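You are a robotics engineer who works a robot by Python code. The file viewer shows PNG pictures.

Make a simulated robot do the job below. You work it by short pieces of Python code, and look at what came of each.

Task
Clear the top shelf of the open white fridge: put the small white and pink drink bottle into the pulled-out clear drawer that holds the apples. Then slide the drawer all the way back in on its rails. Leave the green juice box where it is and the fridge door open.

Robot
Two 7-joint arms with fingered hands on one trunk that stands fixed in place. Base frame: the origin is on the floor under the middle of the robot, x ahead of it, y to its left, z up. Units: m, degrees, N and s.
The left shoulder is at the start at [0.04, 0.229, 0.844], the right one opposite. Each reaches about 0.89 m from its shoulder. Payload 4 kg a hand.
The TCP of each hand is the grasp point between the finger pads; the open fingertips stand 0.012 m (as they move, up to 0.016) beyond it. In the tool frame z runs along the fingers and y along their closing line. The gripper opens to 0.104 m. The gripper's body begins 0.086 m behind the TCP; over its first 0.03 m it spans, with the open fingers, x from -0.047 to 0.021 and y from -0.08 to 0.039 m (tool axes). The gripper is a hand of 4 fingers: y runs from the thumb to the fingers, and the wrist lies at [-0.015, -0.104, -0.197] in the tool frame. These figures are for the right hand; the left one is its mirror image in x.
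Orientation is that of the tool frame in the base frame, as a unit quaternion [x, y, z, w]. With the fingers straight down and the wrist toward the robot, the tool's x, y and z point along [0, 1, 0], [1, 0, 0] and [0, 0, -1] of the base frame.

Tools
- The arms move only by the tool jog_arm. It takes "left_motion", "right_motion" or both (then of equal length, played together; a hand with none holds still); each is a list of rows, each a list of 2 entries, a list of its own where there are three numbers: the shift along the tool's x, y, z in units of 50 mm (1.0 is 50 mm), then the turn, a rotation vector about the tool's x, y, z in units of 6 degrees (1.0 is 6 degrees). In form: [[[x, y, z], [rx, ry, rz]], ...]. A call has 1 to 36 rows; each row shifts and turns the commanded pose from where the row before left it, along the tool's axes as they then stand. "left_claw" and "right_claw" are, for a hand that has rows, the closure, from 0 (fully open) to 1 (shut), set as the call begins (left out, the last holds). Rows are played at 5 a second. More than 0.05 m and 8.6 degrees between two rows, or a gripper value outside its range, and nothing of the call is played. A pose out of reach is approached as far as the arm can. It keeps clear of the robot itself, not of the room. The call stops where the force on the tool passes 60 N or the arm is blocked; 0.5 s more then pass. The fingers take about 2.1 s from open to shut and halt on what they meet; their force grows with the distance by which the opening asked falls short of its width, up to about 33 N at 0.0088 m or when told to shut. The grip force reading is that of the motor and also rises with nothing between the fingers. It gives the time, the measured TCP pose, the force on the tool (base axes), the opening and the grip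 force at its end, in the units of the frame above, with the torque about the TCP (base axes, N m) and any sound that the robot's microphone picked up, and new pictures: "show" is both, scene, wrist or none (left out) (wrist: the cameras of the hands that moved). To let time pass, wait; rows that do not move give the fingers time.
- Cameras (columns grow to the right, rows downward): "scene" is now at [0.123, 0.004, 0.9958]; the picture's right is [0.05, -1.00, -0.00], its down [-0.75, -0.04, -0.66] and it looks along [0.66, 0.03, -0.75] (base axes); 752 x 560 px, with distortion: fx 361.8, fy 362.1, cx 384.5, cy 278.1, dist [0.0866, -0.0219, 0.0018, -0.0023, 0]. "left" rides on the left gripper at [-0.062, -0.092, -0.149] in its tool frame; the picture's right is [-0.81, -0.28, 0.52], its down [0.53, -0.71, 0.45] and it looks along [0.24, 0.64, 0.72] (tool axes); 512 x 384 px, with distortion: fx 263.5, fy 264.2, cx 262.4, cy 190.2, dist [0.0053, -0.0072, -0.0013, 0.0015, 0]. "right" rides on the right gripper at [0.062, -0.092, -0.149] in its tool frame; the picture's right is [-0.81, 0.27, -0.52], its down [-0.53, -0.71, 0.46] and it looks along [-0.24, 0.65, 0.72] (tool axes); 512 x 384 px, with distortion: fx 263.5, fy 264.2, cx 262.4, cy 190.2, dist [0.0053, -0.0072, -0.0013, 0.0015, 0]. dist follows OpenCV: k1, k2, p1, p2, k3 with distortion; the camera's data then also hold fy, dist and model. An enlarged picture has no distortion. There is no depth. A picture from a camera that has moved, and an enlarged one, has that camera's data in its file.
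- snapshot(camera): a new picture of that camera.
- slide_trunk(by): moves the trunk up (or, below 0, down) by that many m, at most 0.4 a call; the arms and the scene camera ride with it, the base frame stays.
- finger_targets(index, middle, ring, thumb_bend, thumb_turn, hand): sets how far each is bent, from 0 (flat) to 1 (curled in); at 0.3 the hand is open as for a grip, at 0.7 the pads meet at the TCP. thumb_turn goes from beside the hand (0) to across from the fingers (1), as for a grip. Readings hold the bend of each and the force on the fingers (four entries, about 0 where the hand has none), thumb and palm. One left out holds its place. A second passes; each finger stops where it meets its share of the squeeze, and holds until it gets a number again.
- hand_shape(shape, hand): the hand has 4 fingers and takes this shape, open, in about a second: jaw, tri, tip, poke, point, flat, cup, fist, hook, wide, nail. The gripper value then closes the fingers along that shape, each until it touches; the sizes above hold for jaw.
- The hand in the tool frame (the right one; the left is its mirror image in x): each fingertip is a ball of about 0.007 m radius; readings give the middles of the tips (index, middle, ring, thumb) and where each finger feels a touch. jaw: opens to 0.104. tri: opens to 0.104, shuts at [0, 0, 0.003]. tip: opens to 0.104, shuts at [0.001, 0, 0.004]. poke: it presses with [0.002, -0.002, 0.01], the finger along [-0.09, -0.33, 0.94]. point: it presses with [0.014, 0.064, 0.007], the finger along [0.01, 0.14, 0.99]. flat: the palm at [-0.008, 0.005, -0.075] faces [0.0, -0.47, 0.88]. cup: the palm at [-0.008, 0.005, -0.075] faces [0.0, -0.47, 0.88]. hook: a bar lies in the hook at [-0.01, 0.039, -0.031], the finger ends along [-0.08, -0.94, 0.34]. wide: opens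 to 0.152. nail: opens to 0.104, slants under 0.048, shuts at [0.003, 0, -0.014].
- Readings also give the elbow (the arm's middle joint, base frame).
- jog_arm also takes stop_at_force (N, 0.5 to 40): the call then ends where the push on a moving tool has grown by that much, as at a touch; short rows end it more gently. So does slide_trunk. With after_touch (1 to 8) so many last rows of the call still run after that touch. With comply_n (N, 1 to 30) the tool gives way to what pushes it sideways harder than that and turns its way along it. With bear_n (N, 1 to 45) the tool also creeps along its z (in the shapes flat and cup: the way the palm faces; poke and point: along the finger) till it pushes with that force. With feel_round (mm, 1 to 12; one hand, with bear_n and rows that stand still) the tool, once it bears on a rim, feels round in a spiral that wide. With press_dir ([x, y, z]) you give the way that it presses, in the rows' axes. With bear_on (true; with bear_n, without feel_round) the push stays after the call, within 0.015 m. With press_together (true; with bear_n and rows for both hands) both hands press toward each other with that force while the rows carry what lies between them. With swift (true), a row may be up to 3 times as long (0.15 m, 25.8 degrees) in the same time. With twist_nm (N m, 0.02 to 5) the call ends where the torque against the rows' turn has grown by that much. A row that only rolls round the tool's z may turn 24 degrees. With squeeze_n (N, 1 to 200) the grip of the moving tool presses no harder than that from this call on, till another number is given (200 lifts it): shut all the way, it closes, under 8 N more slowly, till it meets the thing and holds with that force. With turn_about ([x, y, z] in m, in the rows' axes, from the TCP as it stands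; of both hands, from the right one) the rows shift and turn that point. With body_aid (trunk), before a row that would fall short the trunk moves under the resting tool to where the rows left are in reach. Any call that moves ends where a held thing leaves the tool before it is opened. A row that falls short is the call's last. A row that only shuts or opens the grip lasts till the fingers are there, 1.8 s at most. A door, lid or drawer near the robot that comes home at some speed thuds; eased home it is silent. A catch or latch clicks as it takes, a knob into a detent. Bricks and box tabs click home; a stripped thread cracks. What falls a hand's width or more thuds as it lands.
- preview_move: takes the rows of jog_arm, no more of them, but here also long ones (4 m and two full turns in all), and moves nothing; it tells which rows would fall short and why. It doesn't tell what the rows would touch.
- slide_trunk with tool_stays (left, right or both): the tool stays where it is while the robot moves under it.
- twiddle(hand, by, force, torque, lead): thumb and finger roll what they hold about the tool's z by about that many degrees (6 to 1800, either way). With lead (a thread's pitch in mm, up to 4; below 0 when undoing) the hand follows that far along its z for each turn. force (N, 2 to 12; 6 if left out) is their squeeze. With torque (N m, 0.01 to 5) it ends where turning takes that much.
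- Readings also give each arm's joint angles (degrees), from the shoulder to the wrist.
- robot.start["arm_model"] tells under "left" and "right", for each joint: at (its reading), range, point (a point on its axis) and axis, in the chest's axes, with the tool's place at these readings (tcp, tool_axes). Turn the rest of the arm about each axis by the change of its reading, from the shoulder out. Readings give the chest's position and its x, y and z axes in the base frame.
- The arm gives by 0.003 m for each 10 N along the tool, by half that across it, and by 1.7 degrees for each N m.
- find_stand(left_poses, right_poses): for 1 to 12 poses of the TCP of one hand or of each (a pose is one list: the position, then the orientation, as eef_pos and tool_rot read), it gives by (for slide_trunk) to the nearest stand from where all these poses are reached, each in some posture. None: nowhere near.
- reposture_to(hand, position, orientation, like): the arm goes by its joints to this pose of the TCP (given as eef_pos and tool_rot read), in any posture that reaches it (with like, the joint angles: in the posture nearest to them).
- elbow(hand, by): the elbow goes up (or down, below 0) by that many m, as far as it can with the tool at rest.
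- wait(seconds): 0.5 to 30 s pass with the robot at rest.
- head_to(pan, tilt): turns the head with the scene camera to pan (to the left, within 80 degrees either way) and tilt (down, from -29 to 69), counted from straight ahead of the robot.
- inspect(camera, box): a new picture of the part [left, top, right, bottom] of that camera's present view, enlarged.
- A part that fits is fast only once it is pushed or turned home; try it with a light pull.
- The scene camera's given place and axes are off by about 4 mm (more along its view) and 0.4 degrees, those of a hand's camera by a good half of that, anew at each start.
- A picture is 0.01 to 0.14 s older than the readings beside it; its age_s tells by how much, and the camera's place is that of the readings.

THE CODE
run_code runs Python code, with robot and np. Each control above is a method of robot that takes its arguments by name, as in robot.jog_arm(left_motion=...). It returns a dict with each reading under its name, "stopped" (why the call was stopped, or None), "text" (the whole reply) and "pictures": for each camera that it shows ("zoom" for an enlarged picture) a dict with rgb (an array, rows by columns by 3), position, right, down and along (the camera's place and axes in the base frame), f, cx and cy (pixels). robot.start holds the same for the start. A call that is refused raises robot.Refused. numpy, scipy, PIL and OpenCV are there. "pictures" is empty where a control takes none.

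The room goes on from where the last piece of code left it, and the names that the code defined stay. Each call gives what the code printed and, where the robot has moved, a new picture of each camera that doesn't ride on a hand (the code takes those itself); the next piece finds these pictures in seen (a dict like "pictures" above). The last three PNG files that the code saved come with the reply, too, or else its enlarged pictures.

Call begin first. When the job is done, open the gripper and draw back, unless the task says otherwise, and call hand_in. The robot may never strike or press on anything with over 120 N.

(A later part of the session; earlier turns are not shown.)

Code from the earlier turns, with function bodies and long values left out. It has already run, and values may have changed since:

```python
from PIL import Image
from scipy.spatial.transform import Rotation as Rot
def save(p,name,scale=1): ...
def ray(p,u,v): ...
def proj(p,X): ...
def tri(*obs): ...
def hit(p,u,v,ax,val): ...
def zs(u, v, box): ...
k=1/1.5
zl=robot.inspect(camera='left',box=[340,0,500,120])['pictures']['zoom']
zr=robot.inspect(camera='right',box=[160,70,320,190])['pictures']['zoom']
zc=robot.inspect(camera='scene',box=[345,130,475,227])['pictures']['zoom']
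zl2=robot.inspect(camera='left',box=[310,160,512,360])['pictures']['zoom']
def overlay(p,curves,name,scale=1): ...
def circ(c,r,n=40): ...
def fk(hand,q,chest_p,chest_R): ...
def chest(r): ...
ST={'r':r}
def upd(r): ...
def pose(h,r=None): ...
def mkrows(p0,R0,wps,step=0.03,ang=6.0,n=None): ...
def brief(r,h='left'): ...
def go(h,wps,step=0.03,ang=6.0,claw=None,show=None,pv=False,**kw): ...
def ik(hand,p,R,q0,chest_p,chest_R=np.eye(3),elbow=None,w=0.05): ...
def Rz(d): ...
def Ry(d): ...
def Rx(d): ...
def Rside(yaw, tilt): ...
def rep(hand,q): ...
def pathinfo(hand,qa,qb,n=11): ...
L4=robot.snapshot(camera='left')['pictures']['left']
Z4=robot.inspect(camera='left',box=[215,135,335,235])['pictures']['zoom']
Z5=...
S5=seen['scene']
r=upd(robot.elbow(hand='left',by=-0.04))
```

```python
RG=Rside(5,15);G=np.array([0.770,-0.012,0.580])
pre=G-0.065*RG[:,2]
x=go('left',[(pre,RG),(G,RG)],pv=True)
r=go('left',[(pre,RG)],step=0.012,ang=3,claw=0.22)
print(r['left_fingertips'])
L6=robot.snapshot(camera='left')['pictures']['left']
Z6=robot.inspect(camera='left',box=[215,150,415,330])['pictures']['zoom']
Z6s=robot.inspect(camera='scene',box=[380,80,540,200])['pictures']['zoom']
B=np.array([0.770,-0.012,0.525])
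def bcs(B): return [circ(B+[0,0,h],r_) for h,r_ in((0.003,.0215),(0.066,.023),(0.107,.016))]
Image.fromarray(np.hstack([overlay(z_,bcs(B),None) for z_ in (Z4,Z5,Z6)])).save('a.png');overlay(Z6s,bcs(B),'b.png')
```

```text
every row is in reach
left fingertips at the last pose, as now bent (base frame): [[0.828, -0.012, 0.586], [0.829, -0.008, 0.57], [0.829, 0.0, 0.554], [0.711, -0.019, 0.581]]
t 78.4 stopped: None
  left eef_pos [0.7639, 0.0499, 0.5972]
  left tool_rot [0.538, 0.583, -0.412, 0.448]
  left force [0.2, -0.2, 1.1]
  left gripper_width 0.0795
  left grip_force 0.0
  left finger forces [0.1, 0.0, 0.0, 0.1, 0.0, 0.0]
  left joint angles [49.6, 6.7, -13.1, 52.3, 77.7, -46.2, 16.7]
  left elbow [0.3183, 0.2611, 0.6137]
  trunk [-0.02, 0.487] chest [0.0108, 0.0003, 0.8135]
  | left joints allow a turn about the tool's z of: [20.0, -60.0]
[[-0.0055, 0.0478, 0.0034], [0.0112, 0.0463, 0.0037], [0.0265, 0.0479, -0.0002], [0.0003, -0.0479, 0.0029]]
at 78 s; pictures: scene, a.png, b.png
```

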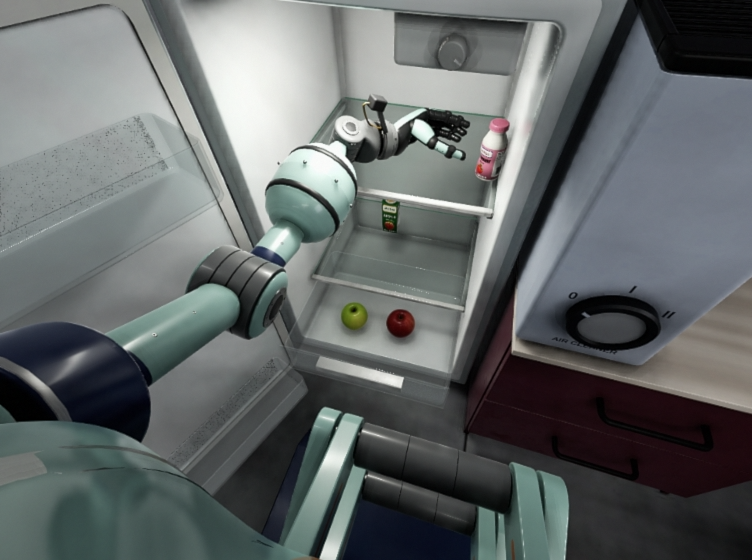

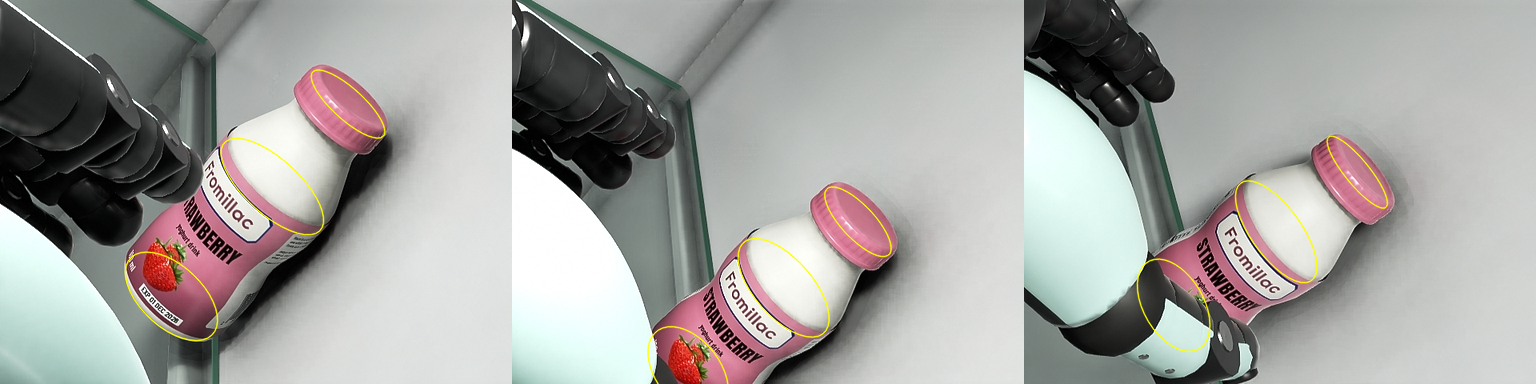

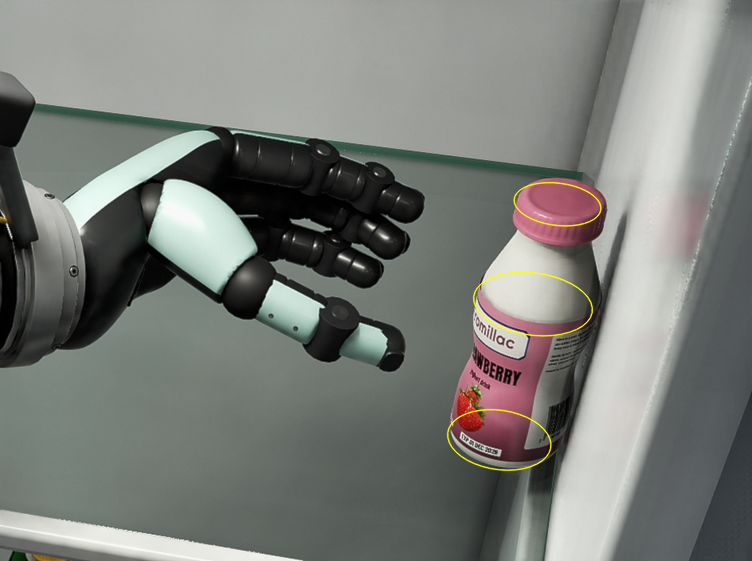

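```python
G=np.array([0.770,-0.015,0.577])
r=go('left',[(G,RG)],step=0.008,ang=3,stop_at_force=4)
Z7=robot.inspect(camera='left',box=[230,150,450,350])['pictures']['zoom']
Z7s=robot.inspect(camera='scene',box=[400,80,560,200])['pictures']['zoom']
```

```text
t 82.2 stopped: None
  left eef_pos [0.7711, -0.0147, 0.5775]
  left tool_rot [0.535, 0.586, -0.41, 0.449]
  left force [-0.9, -0.1, 0.0]
  left gripper_width 0.0795
  left grip_force 0.0
  left finger forces [0.1, 0.0, 0.0, 0.1, 0.0, 0.0]
  left joint angles [51.5, -0.3, -14.1, 44.9, 76.0, -40.1, 13.1]
  left elbow [0.3254, 0.2197, 0.6241]
  trunk [-0.02, 0.487] chest [0.011, 0.0003, 0.8135]
  | left joints allow a turn about the tool's z of: [0.0, -60.0]
at 82 s; pictures: scene, 085_zoom.png, 086_zoom.png
```

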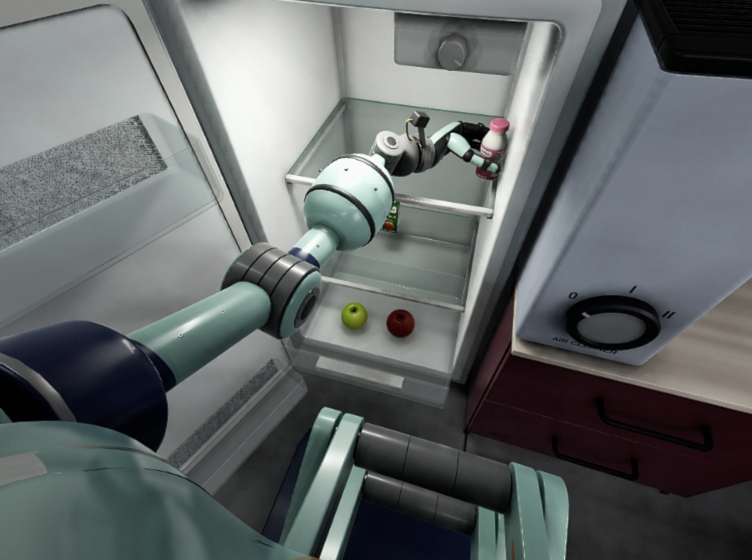

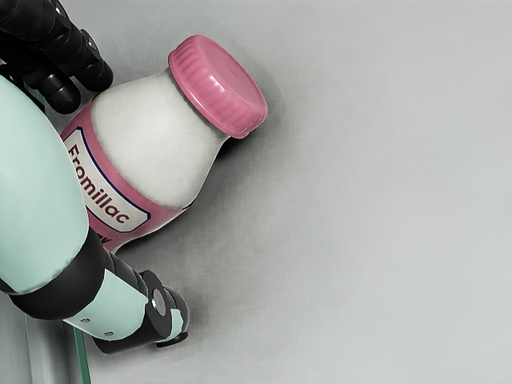

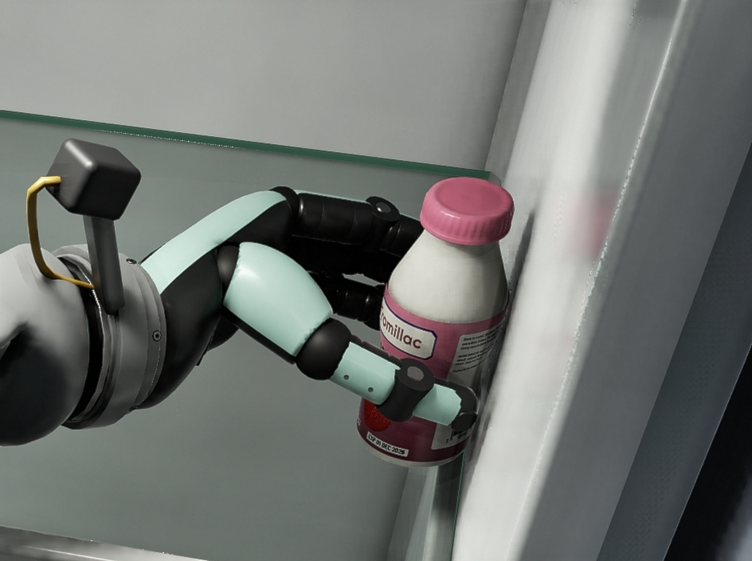

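```python
Z0=[[0,0,0],[0,0,0]]
r=upd(robot.jog_arm(left_motion=[Z0]*8,left_claw=1.0,squeeze_n=10));brief(r)
print(r['text'])
Z8=robot.inspect(camera='left',box=[230,150,450,350])['pictures']['zoom']
Z8s=robot.inspect(camera='scene',box=[400,80,560,200])['pictures']['zoom']
```

```text
t 85.6 stopped: None
  left eef_pos [0.7712, -0.0145, 0.5772]
  left tool_rot [0.535, 0.586, -0.41, 0.449]
  left force [0.5, -0.2, -0.2]
  left gripper_width 0.0316
  left grip_force 9.4
  left finger forces [6.3, 4.1, 0.5, 0.0, 9.8, 0.1]
  left joint angles [51.5, -0.3, -14.1, 44.8, 76.0, -40.1, 13.1]
  left elbow [0.3254, 0.2197, 0.6241]
  trunk [-0.02, 0.487] chest [0.011, 0.0003, 0.8135]
  | left joints allow a turn about the tool's z of: [0.0, -60.0]
t: 85.6
left_eef_pos: [0.7712, -0.0145, 0.5772]
left_tool_rot: [0.535, 0.586, -0.41, 0.449]
left_force: [0.5, -0.2, -0.2]
left_mean force: [0.04, 0.07, 0.13]
left_torque: [0.02, 0.0, 0.03]
left_gripper_width: 0.0316
left_grip_force: 9.4
left_shape: jaw
left_bend: [0.6, 0.6, 0.58, 0.55, 1.0]
left_finger forces: [6.3, 4.1, 0.5, 0.0, 9.8, 0.1]
left_fingertips: [[-0.0068, 0.0197, 0.0043], [0.0112, 0.0197, 0.0039], [0.0272, 0.0238, 0.0002], [0.0002, -0.0258, 0.0029]]
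left_touch: [[-0.0074, 0.0154, 0.0016], [0.0121, 0.0146, 0.0037], [0.0287, 0.0185, 0.0008], [0.0003, -0.0233, -0.0006]]
left_joint angles: [51.5, -0.3, -14.1, 44.8, 76.0, -40.1, 13.1]
left_elbow: [0.3254, 0.2197, 0.6241]
right_eef_pos: [0.5193, -0.3993, 1.0402]
right_tool_rot: [0.6, 0.508, 0.589, 0.187]
right_force: [-0.3, 0.2, -1.3]
right_mean force: [-0.01, -0.02, 0.12]
right_torque: [-0.01, -0.01, 0.04]
right_gripper_width: 0.1034
right_grip_force: 0.0
right_shape: jaw
right_bend: [0.3, 0.3, 0.3, 0.3, 0.97]
right_finger forces: [0.1, 0.1, 0.0, 0.1, 0.0, 0.0]
right_fingertips: [[0.0062, 0.0583, 0.003], [-0.0112, 0.0586, 0.0036], [-0.0281, 0.0596, -0.0005], [0.0001, -0.0587, 0.0015]]
right_joint angles: [23.4, 130.0, -15.7, 121.1, 150.4, 29.0, 9.0]
right_elbow: [-0.0191, -0.4966, 1.0216]
left joints allow a turn about the tool's z of: [0.0, -60.0]
trunk travel left (down, up): [-0.02, 0.487]
chest position: [0.011, 0.0003, 0.8135]
chest axes: [[0.9999, 0.0, -0.0135], [0.0, 1.0, 0.0], [0.0135, 0.0, 0.9999]]
head pan, tilt: [15.0, 50.0]
at 86 s; pictures: scene, 089_zoom.png, 090_zoom.png
```

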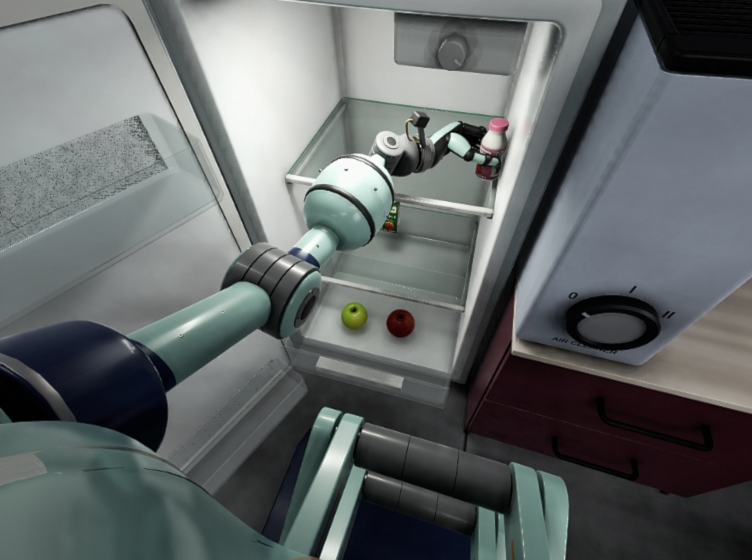

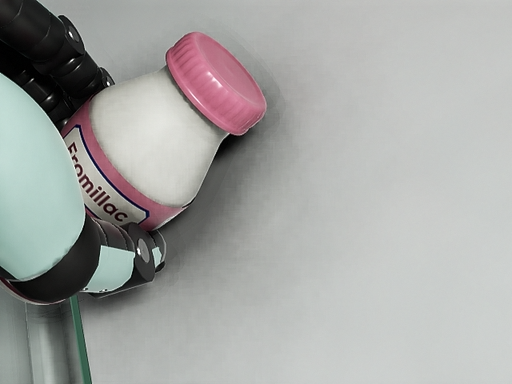

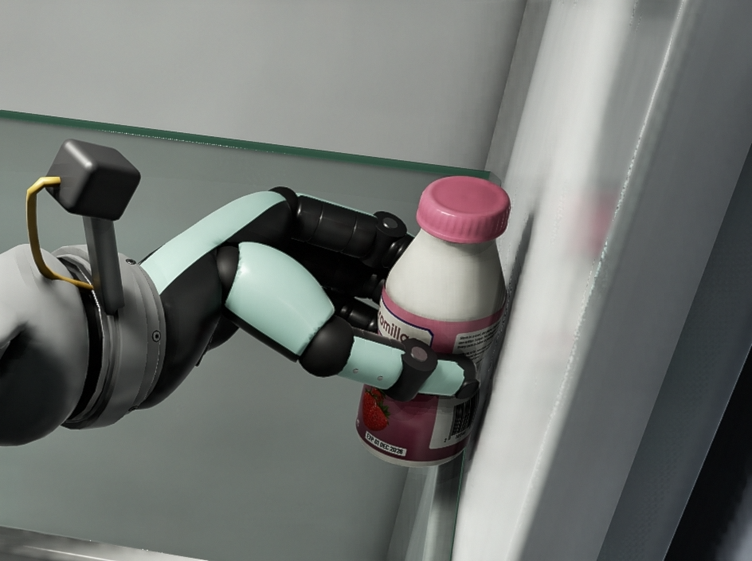

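```python
p,R=pose('left')
r=go('left',[(p+[0,0.005,0.012],R),(p+[-0.005,0.035,0.035],R)],step=0.008)
r=upd(robot.wait(seconds=1.0));print(r['left_mean force'] if 'left_mean force' in r else r['left_force'],r['left_touch'],r['left_finger forces'])
Z9=robot.inspect(camera='left',box=[230,150,450,350])['pictures']['zoom']
Z9s=robot.inspect(camera='scene',box=[390,70,550,190])['pictures']['zoom']
```

```text
t 87.5 stopped: None
  left eef_pos [0.766, 0.0216, 0.6141]
  left tool_rot [0.535, 0.586, -0.41, 0.449]
  left force [0.1, 0.1, -1.2]
  left gripper_width 0.0315
  left grip_force 9.7
  left finger forces [6.1, 3.8, 0.2, 0.1, 9.7, 0.0]
  left joint angles [50.7, 5.4, -16.6, 54.0, 74.6, -43.3, 22.6]
  left elbow [0.3237, 0.2506, 0.6164]
  trunk [-0.02, 0.487] chest [0.0111, 0.0003, 0.8135]
  | left joints allow a turn about the tool's z of: [30.0, -60.0]
[-0.14, -0.14, -1.11] [[-0.0056, 0.0161, 0.0022], [0.0122, 0.0151, 0.0029], [0.0273, 0.0185, 0.0011], [-0.0004, -0.0229, -0.0005]] [6.1, 3.9, 0.3, 0.0, 9.7, 0.0]
at 88 s; pictures: scene, 094_zoom.png, 095_zoom.png
```

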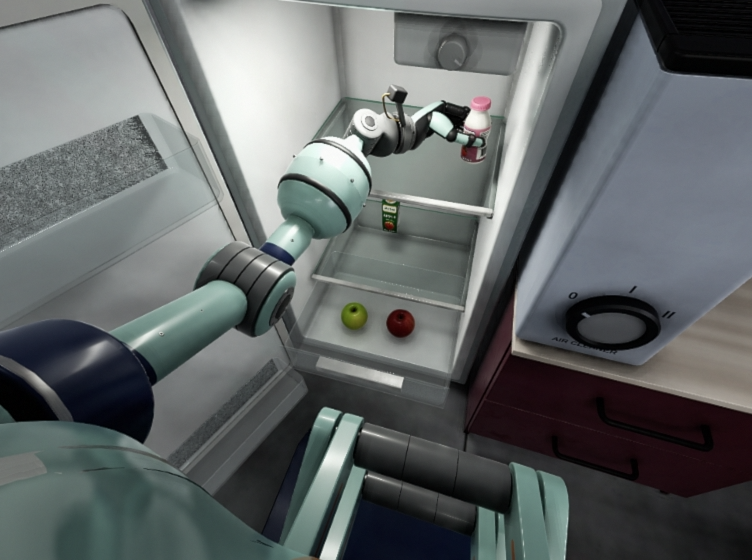

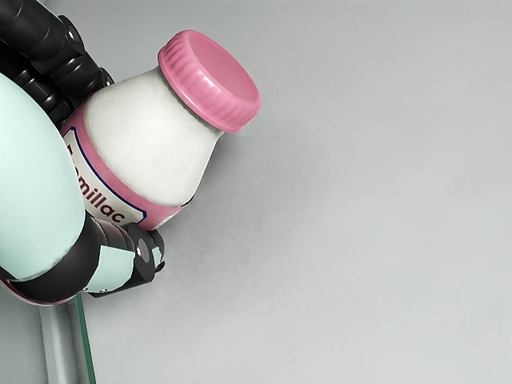

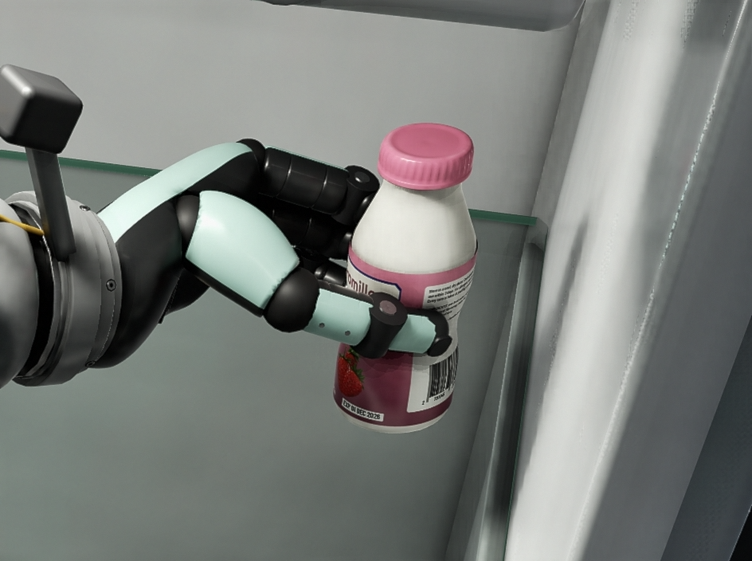

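```python
def capsule_gap(r):
    P,T=fk('left',np.array(r['left_joint angles']),*chest(r))
    el=np.array(r['left_elbow']);p,R=pose('left',r);wr=p+R@[0.015,-0.104,-0.197]
    A=np.array([0.40,0.295]);Bq=np.array([0.05,0.435])
    edge=np.array([[*(A+(Bq-A)*s),z_] for s in np.linspace(0,1,30) for z_ in (0.675,0.715,0.755)])
    out=[]
    for a,b,rad in ((P[1],el,0.05),(el,el,0.06),(el+(wr-el)*0.4,el+(wr-el)*0.7,0.07),(wr,wr,0.07)):
        pts=np.array([a+(b-a)*s for s in np.linspace(0,1,12)])
        out.append(round(float(np.linalg.norm(pts[:,None]-edge[None],axis=2).min()-rad),3))
    return out
print(capsule_gap(ST['r']))
r=go('left',[([0.68,0.022,0.612],Rside(12,15))],step=0.015,ang=3);print(capsule_gap(r))
if min(capsule_gap(r))>0.02 and not r['stopped']:
    r=go('left',[([0.57,0.022,0.608],Rside(15,15))],step=0.015,ang=3);print(capsule_gap(r))
```

```text
[0.041, 0.031, 0.023, 0.192]
t 90.1 stopped: None
  left eef_pos [0.6808, 0.0226, 0.6099]
  left tool_rot [0.499, 0.616, -0.385, 0.472]
  left force [0.4, 0.4, -0.6]
  left gripper_width 0.0315
  left grip_force 10.2
  left finger forces [6.0, 3.8, 0.3, 0.1, 9.6, 0.0]
  left joint angles [33.6, 13.6, -22.5, 88.4, 51.7, -39.3, 56.3]
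  left elbow [0.2491, 0.2981, 0.5484]
  trunk [-0.02, 0.487] chest [0.0117, -0.0004, 0.8157]
  | left joints allow a turn about the tool's z of: [10.0, -130.0]
[0.057, 0.077, 0.022, 0.106]
t 92.1 stopped: None
  left eef_pos [0.5689, 0.0208, 0.6071]
  left tool_rot [0.483, 0.631, -0.368, 0.483]
  left force [-0.7, 0.5, -1.4]
  left gripper_width 0.0318
  left grip_force 10.0
  left finger forces [5.4, 3.9, 0.6, 0.0, 9.5, 0.1]
  left joint angles [15.5, 13.5, -18.8, 115.3, 33.4, -46.5, 69.9]
  left elbow [0.1605, 0.2986, 0.4949]
  trunk [-0.02, 0.487] chest [0.0116, -0.0004, 0.8156]
  | left joints allow a turn about the tool's z of: [340.0, -60.0]
[0.09, 0.139, 0.052, 0.05]
at 92 s; pictures: scene
```

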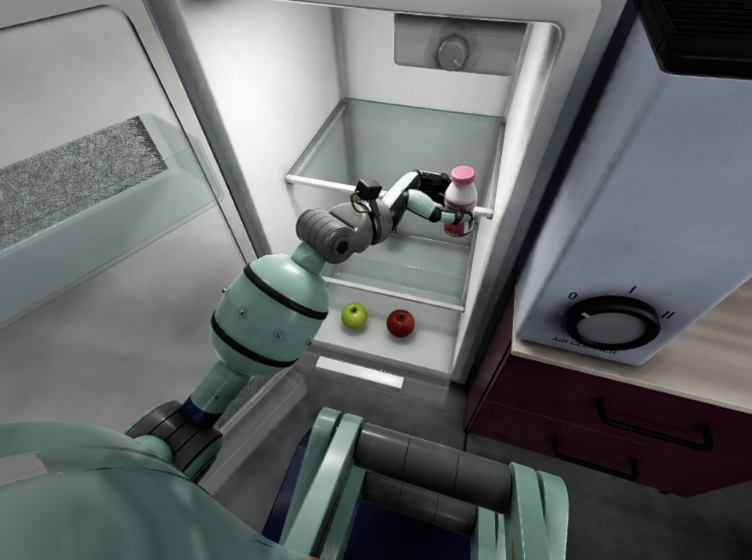

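```python
S9=seen['scene']
cp,cR=chest(ST['r'])
for yaw in (0,-30,-60,-90):
    Rf=Rside(yaw,103)
    q,P,e=ik('left',np.array([0.525,0.14,0.128]),Rf,np.array([14,10,-20,60,17,-27,0.]),np.array([0.0106,0,0.80]),cR,elbow=np.array([0.18,0.32,0.48]),w=0.01)
    print(yaw,q,'el',P[3],'wr',P[5],e,'cam',(np.array([0.525,0.14,0.128])+Rf@[-0.062,-0.092,-0.149]).round(3))
    x=go('left',[([0.545,0.03,0.58],Rside(15,15)),([0.545,0.05,0.47],Rside(10,30)),([0.54,0.12,0.36],Rside(yaw/3,70)),([0.53,0.14,0.27],Rf),([0.525,0.14,0.128],Rf)],pv=True,step=0.05,ang=8)
```

```text
0 [ 23.4   8.1 -51.4  51.1 -17.7 -45.5  57.6] el [0.194 0.254 0.492] wr [0.421 0.11  0.324] 0.0 cam [0.433 0.046 0.259]
every row is in reach
left fingertips at the last pose, as now bent (base frame): [[0.545, 0.134, 0.124], [0.545, 0.15, 0.128], [0.548, 0.165, 0.135], [0.498, 0.139, 0.126]]
-30 [ 20.5  13.5 -46.   55.3   4.4 -27.4  11.9] el [0.178 0.288 0.489] wr [0.42  0.166 0.324] 0.0 cam [0.398 0.105 0.259]
every row is in reach
left fingertips at the last pose, as now bent (base frame): [[0.541, 0.124, 0.124], [0.549, 0.138, 0.128], [0.559, 0.15, 0.135], [0.503, 0.152, 0.126]]
-60 [ 22.9  13.8 -39.3  48.2  59.5 -28.8 -67.7] el [0.193 0.292 0.497] wr [0.447 0.216 0.324] 0.0 cam [0.398 0.173 0.259]
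every row is in reach
left fingertips at the last pose, as now bent (base frame): [[0.531, 0.119, 0.124], [0.546, 0.127, 0.128], [0.56, 0.132, 0.135], [0.513, 0.162, 0.126]]
-90 [  33.9    4.4  -17.    21.5   65.1  -51.7 -122.6] el [0.255 0.247 0.531] wr [0.495 0.244 0.324] 0.0001 cam [0.431 0.232 0.259]
left hand would fall short: row 23 (row 23: the arm is stretched; short by 0.006 m and 0.0 degrees; no clear posture reaches the last pose from here; with body_aid the robot looks for a place from which the rows are in reach)
left fingertips at the last pose, as now bent (base frame): [[0.52, 0.118, 0.124], [0.537, 0.118, 0.128], [0.552, 0.115, 0.135], [0.526, 0.165, 0.126]]
at 92 s; pictures: scene
```

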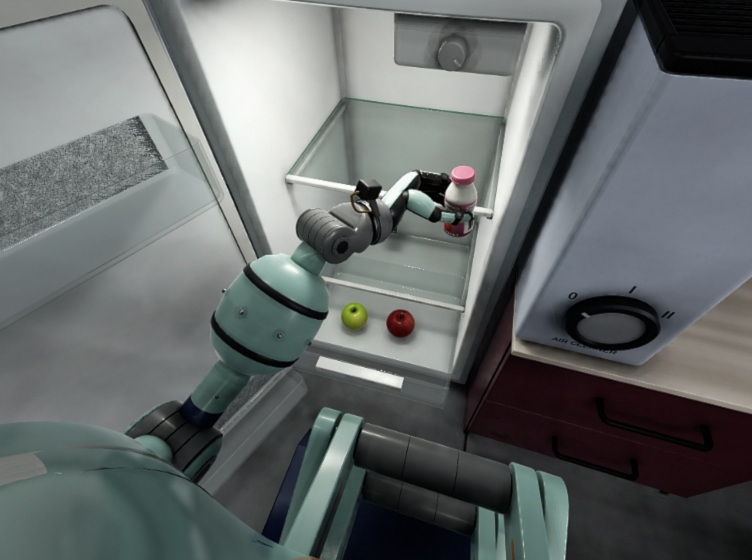

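```python
r=go('left',[([0.548,0.028,0.59],Rside(15,15)),([0.545,0.05,0.47],Rside(10,30))],step=0.015,ang=3);print(capsule_gap(r),r.get('left_touch'))
if min(capsule_gap(r))>0.02 and not r['stopped']:
    r=go('left',[([0.54,0.12,0.37],Rside(-20,70))],step=0.015,ang=3);print(capsule_gap(r),r.get('left_touch'))
La=robot.snapshot(camera='left')['pictures']['left'];save(La,'b.png',1.5)
```

```text
t 94.7 stopped: None
  left eef_pos [0.5446, 0.05, 0.4717]
  left tool_rot [0.557, 0.663, -0.322, 0.383]
  left force [0.6, 0.1, -1.3]
  left gripper_width 0.0318
  left grip_force 10.0
  left finger forces [4.6, 4.5, 0.9, 0.0, 9.9, 0.0]
  left joint angles [10.9, 23.1, -24.9, 106.8, 39.2, -39.4, 57.0]
  left elbow [0.1275, 0.3517, 0.5038]
  trunk [-0.02, 0.487] chest [0.0116, -0.0004, 0.8156]
  | left joints allow a turn about the tool's z of: [20.0, -150.0]
[0.067, 0.118, 0.08, 0.077] [[-0.0048, 0.0162, 0.0009], [0.0108, 0.0146, 0.0031], [0.0275, 0.0171, 0.0024], [0.0001, -0.0233, -0.0004]]
t 98.5 stopped: None
  left eef_pos [0.5426, 0.1205, 0.3692]
  left tool_rot [0.806, 0.566, -0.142, 0.103]
  left force [-0.6, -0.4, 0.0]
  left gripper_width 0.0317
  left grip_force 10.7
  left finger forces [4.8, 4.0, 1.1, 0.0, 9.8, 0.0]
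  left joint angles [29.0, 35.3, -45.2, 93.7, 49.6, -49.6, 22.9]
  left elbow [0.1999, 0.4113, 0.5673]
  trunk [-0.02, 0.487] chest [0.0116, -0.0004, 0.8152]
  | left joints allow a turn about the tool's z of: [100.0, -170.0]
[-0.001, 0.053, 0.046, 0.088] [[-0.0055, 0.0163, 0.0006], [0.0111, 0.0151, 0.0032], [0.0275, 0.0175, 0.0013], [0.0001, -0.0231, -0.0007]]
at 98 s; pictures: scene, b.png
```

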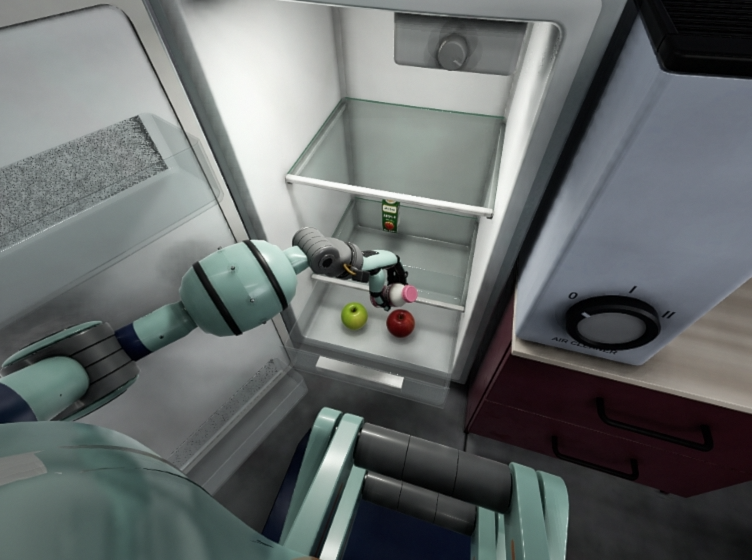

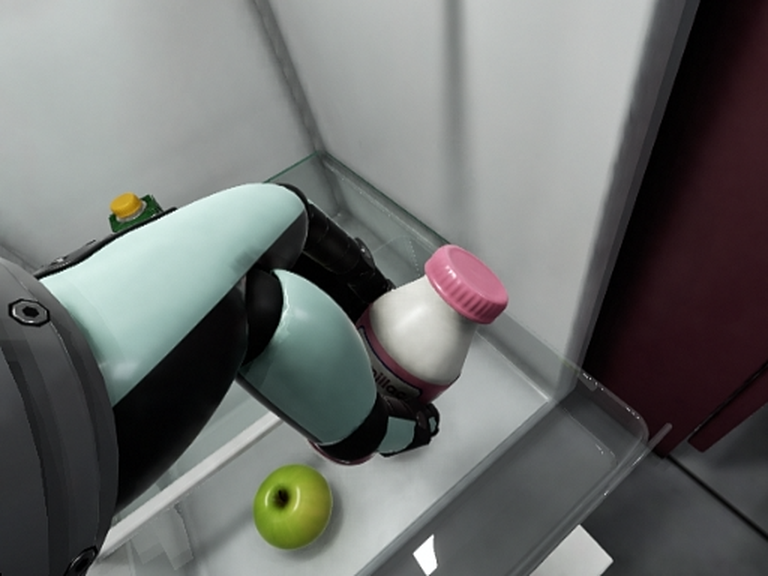

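```python
def tuck(ymax=0.33):
    r=ST['r']
    if r['left_elbow'][1]<=ymax: return r
    cp,cR=chest(r);q=np.array(r['left_joint angles']);P,T=fk('left',q,cp,cR)
    sh=P[1];wr=P[5];el=P[3];ax=(wr-sh)/np.linalg.norm(wr-sh)
    c=np.array([sh+Rot.from_rotvec(ax*a).apply(el-sh) for a in np.radians(np.arange(-90,91,1))])
    off=np.array(r['left_elbow'])-el;c=c+off
    c=c[c[:,2]<=r['left_elbow'][2]]
    t=c[np.argmin(abs(c[:,1]-(ymax-0.02)))];dz=float(t[2]-r['left_elbow'][2])
    if dz<-0.009:
        try: r=upd(robot.elbow(hand='left',by=dz))
        except robot.Refused as e: print('refused',e)
    print('tuck',round(dz,3),r['left_elbow'],r['stopped'],capsule_gap(r),[l for l in r['text'].split('\n') if 'reach' in l]);return r
r=tuck()
r=go('left',[([0.535,0.14,0.32],Rside(-40,85))],step=0.015,ang=3);print(capsule_gap(r),r.get('left_touch'))
r=tuck()
print('door pts now',proj(robot.snapshot(camera='scene')['pictures']['scene'],[[0.4439,0.3956,0.6853]]))
```

```text
tuck -0.068 [0.1659, 0.3199, 0.5031] None [0.076, 0.123, 0.077, 0.088] []
t 102.1 stopped: None
  left eef_pos [0.5338, 0.1399, 0.3206]
  left tool_rot [0.905, 0.423, -0.037, 0.017]
  left force [0.4, -0.2, -1.1]
  left gripper_width 0.0302
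  left grip_force 10.3
  left finger forces [4.4, 3.7, 1.3, 0.0, 9.4, 0.0]
  left joint angles [18.9, 21.5, -25.8, 87.8, 42.6, -61.5, -18.6]
  left elbow [0.1719, 0.3451, 0.517]
  trunk [-0.02, 0.487] chest [0.0116, -0.0004, 0.8159]
  | left joints allow a turn about the tool's z of: [90.0, -60.0]
[0.057, 0.103, 0.093, 0.117] [[-0.0067, 0.0157, 0.0026], [0.0113, 0.0153, 0.0023], [0.0266, 0.0167, 0.0011], [0.0004, -0.0235, -0.0011]]
tuck -0.015 [0.1645, 0.3168, 0.5042] None [0.078, 0.124, 0.098, 0.117] []
door pts now [[166.86864391 166.53300238]]
at 103 s; pictures: scene
```

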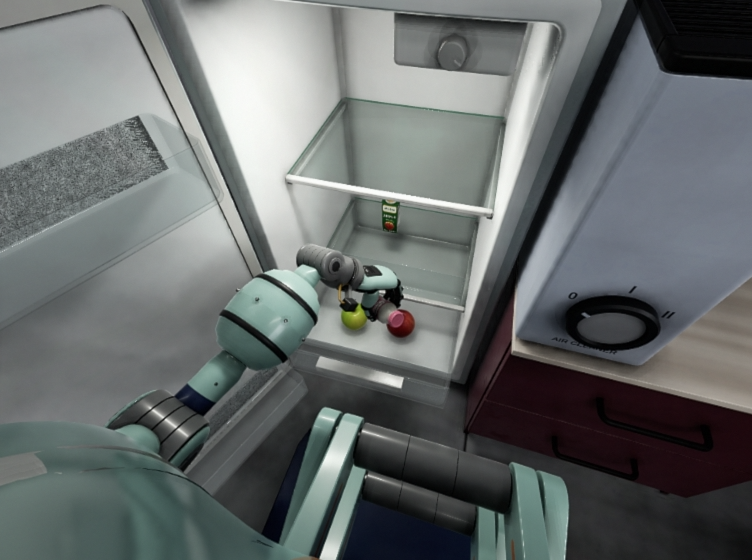

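```python
Lb=robot.snapshot(camera='left')['pictures']['left']
r=go('left',[([0.53,0.15,0.27],Rside(-70,100))],step=0.015,ang=3);print(capsule_gap(r),r.get('left_touch'))
r=tuck()
r=upd(robot.slide_trunk(by=-0.02,tool_stays='left'));brief(r)
Lc=robot.snapshot(camera='left')['pictures']['left']
save(Lb,'a.png',1.5);save(Lc,'b.png',1.5)
Zcs=robot.inspect(camera='scene',box=[270,250,470,410])['pictures']['zoom'];save(Zcs,'c.png')
```

```text
t 105.6 stopped: None
  left eef_pos [0.5316, 0.1515, 0.2704]
  left tool_rot [0.981, 0.173, 0.088, -0.018]
  left force [0.2, -0.2, -1.1]
  left gripper_width 0.0302
  left grip_force 10.0
  left finger forces [4.8, 3.9, 0.8, 0.0, 9.2, 0.1]
  left joint angles [19.3, 21.5, -28.2, 78.8, 52.5, -56.9, -60.6]
  left elbow [0.172, 0.3425, 0.5167]
  trunk [-0.02, 0.487] chest [0.0116, -0.0004, 0.8155]
  | left joints allow a turn about the tool's z of: [130.0, -50.0]
[0.059, 0.103, 0.111, 0.158] [[-0.0064, 0.0162, 0.0007], [0.0116, 0.0153, 0.0026], [0.0275, 0.0169, 0.0], [-0.0006, -0.0225, -0.0004]]
tuck -0.015 [0.1616, 0.3093, 0.4991] None [0.084, 0.131, 0.126, 0.158] []
t 107.5 stopped: None
  left eef_pos [0.5305, 0.1511, 0.2724]
  left tool_rot [0.981, 0.174, 0.087, -0.017]
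  left force [-0.7, 0.3, -0.6]
  left gripper_width 0.0312
  left grip_force 9.4
  left finger forces [5.6, 3.4, 0.6, 0.1, 9.3, 0.0]
  left joint angles [16.2, 15.5, -17.5, 82.5, 46.0, -65.6, -63.9]
  left elbow [0.16, 0.3104, 0.4826]
  trunk [0.0, 0.507] chest [0.0107, 0.0004, 0.7962]
at 107 s; pictures: scene, a.png, b.png, c.png
```

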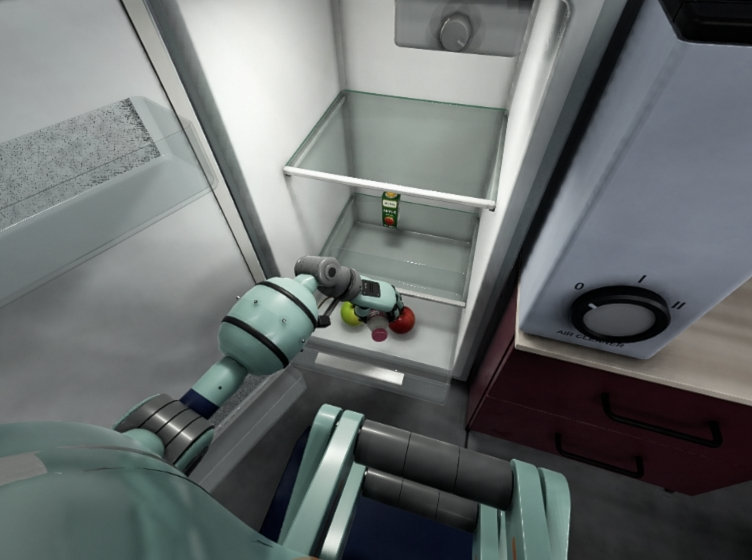

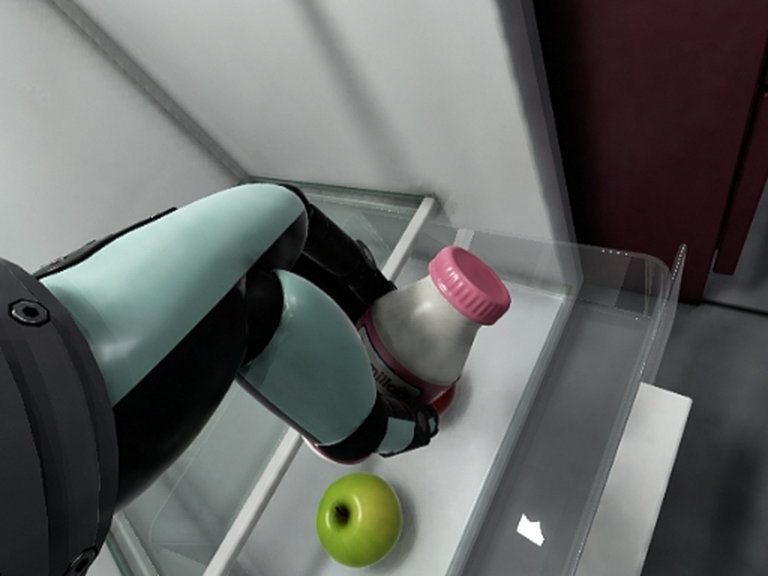

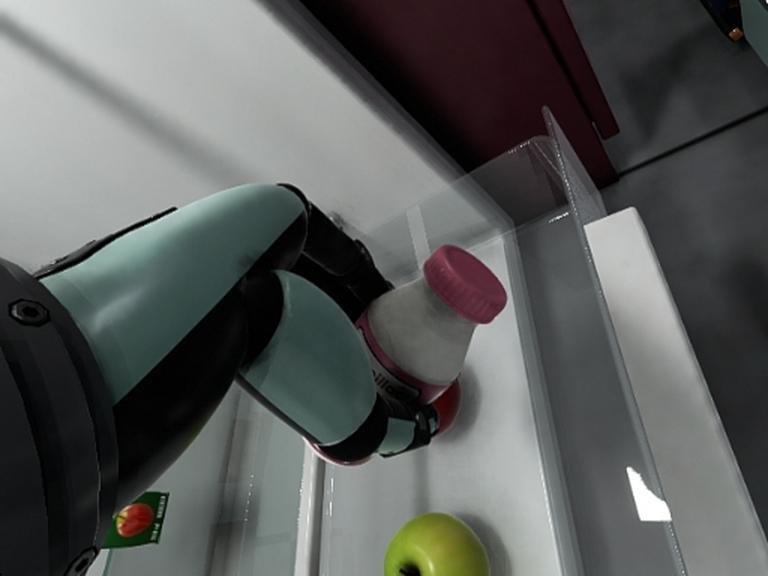

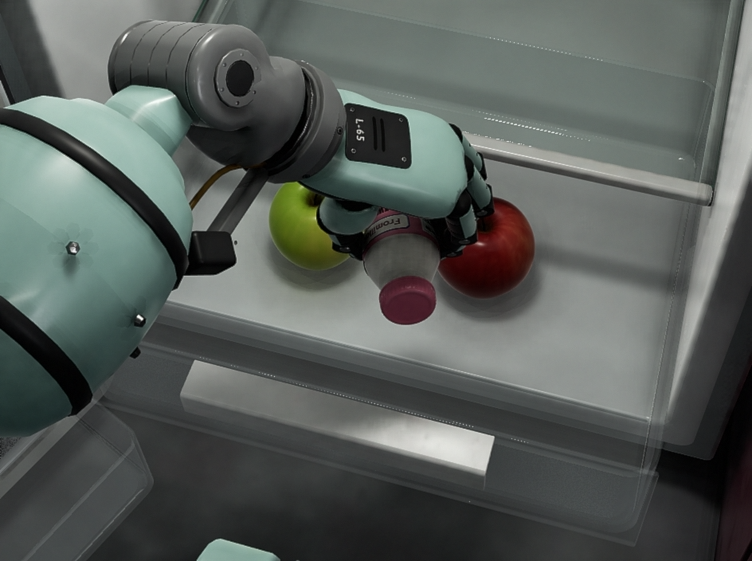

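```python
print('handle front R',tri((La,612*k,563*k),(Lb,692*k,399*k),(Lc,635*k,207*k)),tri((La,612*k,563*k),(Lb,692*k,399*k),(Lc,635*k,207*k),(Zcs,485,476)))
print('handle back R',tri((La,580*k,524*k),(Lb,641*k,382*k),(Lc,584*k,226*k)))
print('plate top R',tri((La,669*k,424*k),(Lb,685*k,244*k),(Lc,546*k,106*k)))
print('green',tri((La,293*k,507*k),(Lb,359*k,520*k),(zl2,223,178),(Lc,437*k,566*k)))
print('green stem',tri((La,282*k,497*k),(Lb,342*k,513*k),(zl2,219,171)))
print('drawer floor FR',tri((La,614*k,457*k),(Lb,643*k,318*k),(Lc,568*k,213*k)))
print('shelf2 R',tri((Lb,432*k,199*k),(zl2,385,41),(Zcs,712,195)))
p,R=pose('left')
print('cap',tri((Lc,472*k,279*k),(Zcs,408,305)),'tcp',p)
cap=tri((Lc,472*k,279*k),(Zcs,408,305))[0];print('cap in tool',R.T@(cap-p), (cap-p))
```

```text
handle front R (array([0.426 , 0.0747, 0.2011]), [0.0004, 0.0005, 0.0002]) (array([0.4269, 0.0729, 0.1997]), [0.0022, 0.0011, 0.0013, 0.0046])
handle back R (array([0.4516, 0.0728, 0.1987]), [0.0005, 0.0005, 0.0002])
plate top R (array([ 0.4533, -0.0293,  0.1994]), [0.001, 0.0005, 0.0006])
green (array([0.6161, 0.2492, 0.1335]), [0.0017, 0.002, 0.0015, 0.0022])
green stem (array([0.6188, 0.2473, 0.162 ]), [0.001, 0.0013, 0.0006])
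drawer floor FR (array([ 0.4735, -0.019 ,  0.0914]), [0.0058, 0.0006, 0.0062])
shelf2 R (array([ 0.6576, -0.0342,  0.2138]), [0.0024, 0.0041, 0.0044])
cap (array([0.4825, 0.1318, 0.2855]), [0.0018, 0.0018]) tcp [0.5305 0.1511 0.2724]
cap in tool [-0.0485847   0.00156004 -0.0220271 ] [-0.048  -0.0193  0.0131]
at 107 s; pictures: none, as the robot has not moved
```

```python
def captool(pic,u,v,r):
    p,R=pose('left',r);o,d=ray(pic,u,v);o=R.T@(o-p);d=R.T@d
    ts=np.linspace(0.1,0.22,1200);X=o+ts[:,None]*d;c=np.array([0,-0.004,-0.002])
    e=abs(np.linalg.norm(X-c,axis=1)-0.057);return [X[i].round(4) for i in range(1,1199) if e[i]<e[i-1] and e[i]<e[i+1]]
print(captool(Lc,472*k,279*k,ST['r']))
RP=Rside(-70,106)
x=go('left',[([0.533,0.165,0.24],RP),([0.533,0.165,0.112],RP)],pv=True)
r=go('left',[([0.533,0.165,0.24],RP)],step=0.012,ang=3);print(capsule_gap(r))
r=go('left',[([0.533,0.165,0.155],RP)],step=0.012,ang=3,stop_at_force=4);print(capsule_gap(r),r.get('left_touch'))
Ld=robot.snapshot(camera='left')['pictures']['left'];save(Ld,'b.png',1.5)
Zds=robot.inspect(camera='scene',box=[270,270,470,420])['pictures']['zoom'];save(Zds,'c.png')
```

```text
[array([-0.0507, -0.0039, -0.0279]), array([-0.0472,  0.025 ,  0.0113])]
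every row is in reach
left fingertips at the last pose, as now bent (base frame): [[0.536, 0.146, 0.105], [0.55, 0.15, 0.11], [0.565, 0.153, 0.118], [0.524, 0.19, 0.108]]
t 108.4 stopped: None
  left eef_pos [0.5336, 0.1651, 0.2384]
  left tool_rot [0.976, 0.169, 0.137, -0.024]
  left force [-0.8, -0.6, -1.1]
  left gripper_width 0.0316
  left grip_force 9.7
  left finger forces [4.8, 3.9, 1.0, 0.0, 9.2, 0.0]
  left joint angles [13.6, 15.9, -17.7, 79.0, 46.0, -56.5, -71.1]
  left elbow [0.1477, 0.3169, 0.4822]
  trunk [0.0, 0.507] chest [0.0107, 0.0004, 0.7961]
  | left joints allow a turn about the tool's z of: [150.0, -40.0]
[0.088, 0.146, 0.149, 0.185]
t 112.3 stopped: None
  left eef_pos [0.5335, 0.1638, 0.1557]
  left tool_rot [0.975, 0.172, 0.137, -0.026]
  left force [-0.9, -0.2, -1.4]
  left gripper_width 0.0316
  left grip_force 10.2
  left finger forces [4.7, 4.0, 0.8, 0.0, 9.2, 0.0]
  left joint angles [16.8, 11.8, -18.9, 58.9, 52.3, -44.8, -84.9]
  left elbow [0.1662, 0.2879, 0.4782]
  trunk [0.0, 0.507] chest [0.0107, 0.0004, 0.7961]
  | left joints allow a turn about the tool's z of: [50.0, -40.0]
[0.099, 0.158, 0.187, 0.264] [[-0.0048, 0.0157, 0.0013], [0.0104, 0.0151, 0.0026], [0.0265, 0.0166, 0.0015], [0.0, -0.0232, -0.0004]]
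at 112 s; pictures: scene, b.png, c.png
```

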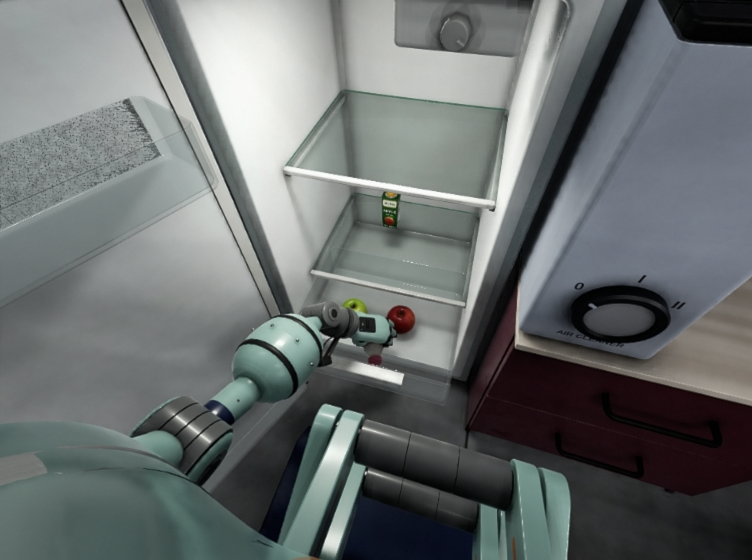

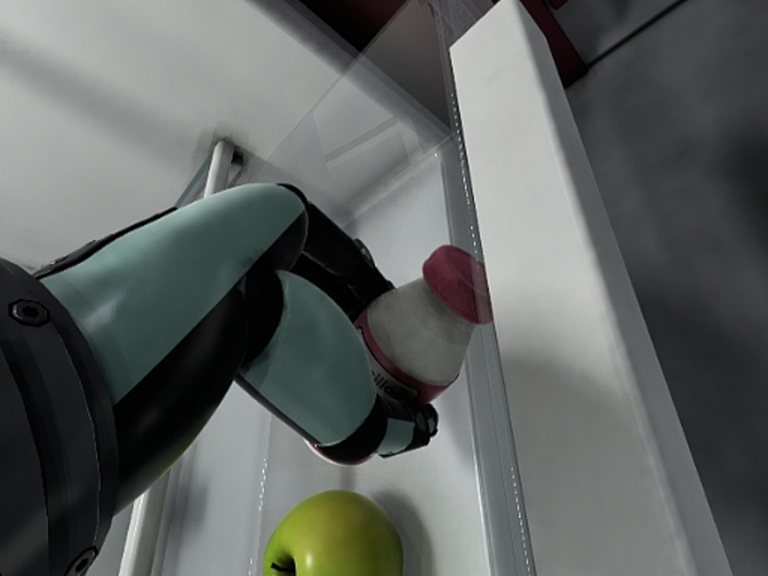

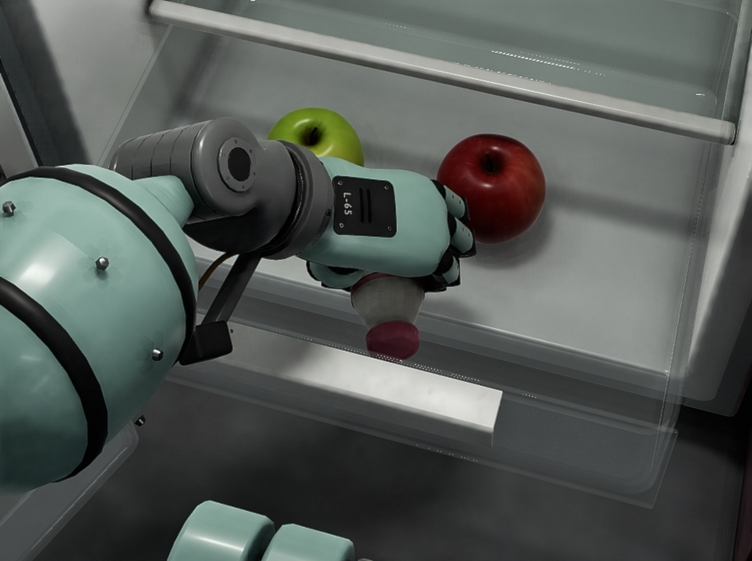

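```python
Zd=robot.inspect(camera='left',box=[230,150,450,350])['pictures']['zoom']
a=Z8['rgb'];b=np.clip(Zd['rgb'].astype(float)*1.5,0,255).astype(np.uint8)
Image.fromarray(np.hstack([a,b,(a//2+b//2)])).save('a.png')
p,R=pose('left')
for ang in (10,15,20,25):
    c=np.array([0,-0.004,-0.002])+0.057*np.array([-np.cos(np.radians(ang)),0,-np.sin(np.radians(ang))]);print(ang,proj(Zd,p+R@c))
```

```text
10 [[232.95664951  81.36258297]]
15 [[224.58276845  76.09640845]]
20 [[214.78120358  71.52155774]]
25 [[203.57930689  67.73434222]]
at 112 s; pictures: a.png
```

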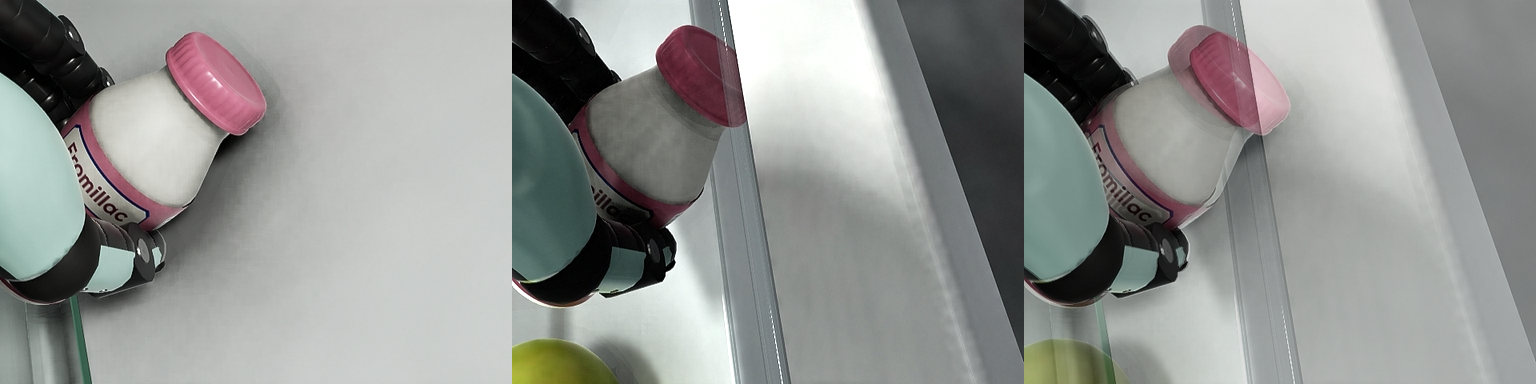

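```python
r=go('left',[([0.534,0.165,0.113],RP)],step=0.003,ang=3,stop_at_force=2.5);print(r.get('left_touch'))
r=upd(robot.wait(seconds=0.8));print(r['left_eef_pos'],r.get('left_mean force',r['left_force']))
Ze=robot.inspect(camera='left',box=[230,150,450,350])['pictures']['zoom']
Zes=robot.inspect(camera='scene',box=[290,290,450,410])['pictures']['zoom']
```

```text
t 115.7 stopped: None
  left eef_pos [0.5329, 0.167, 0.112]
  left tool_rot [0.975, 0.174, 0.137, -0.025]
  left force [-0.3, -0.9, -1.8]
  left gripper_width 0.0309
  left grip_force 10.0
  left finger forces [4.5, 4.5, 0.7, 0.0, 9.2, 0.0]
  left joint angles [21.7, 8.3, -17.6, 41.8, 60.6, -38.8, -99.6]
  left elbow [0.1912, 0.2682, 0.4898]
  trunk [0.0, 0.507] chest [0.0107, 0.0004, 0.7961]
  | left joints allow a turn about the tool's z of: [20.0, -40.0]
[[-0.0059, 0.0173, -0.0008], [0.0117, 0.0151, 0.003], [0.0269, 0.0171, 0.0002], [0.0009, -0.0232, -0.0016]]
[0.5328, 0.1671, 0.112] [-0.11, 0.49, -1.36]
at 116 s; pictures: scene, 130_zoom.png, 131_zoom.png
```

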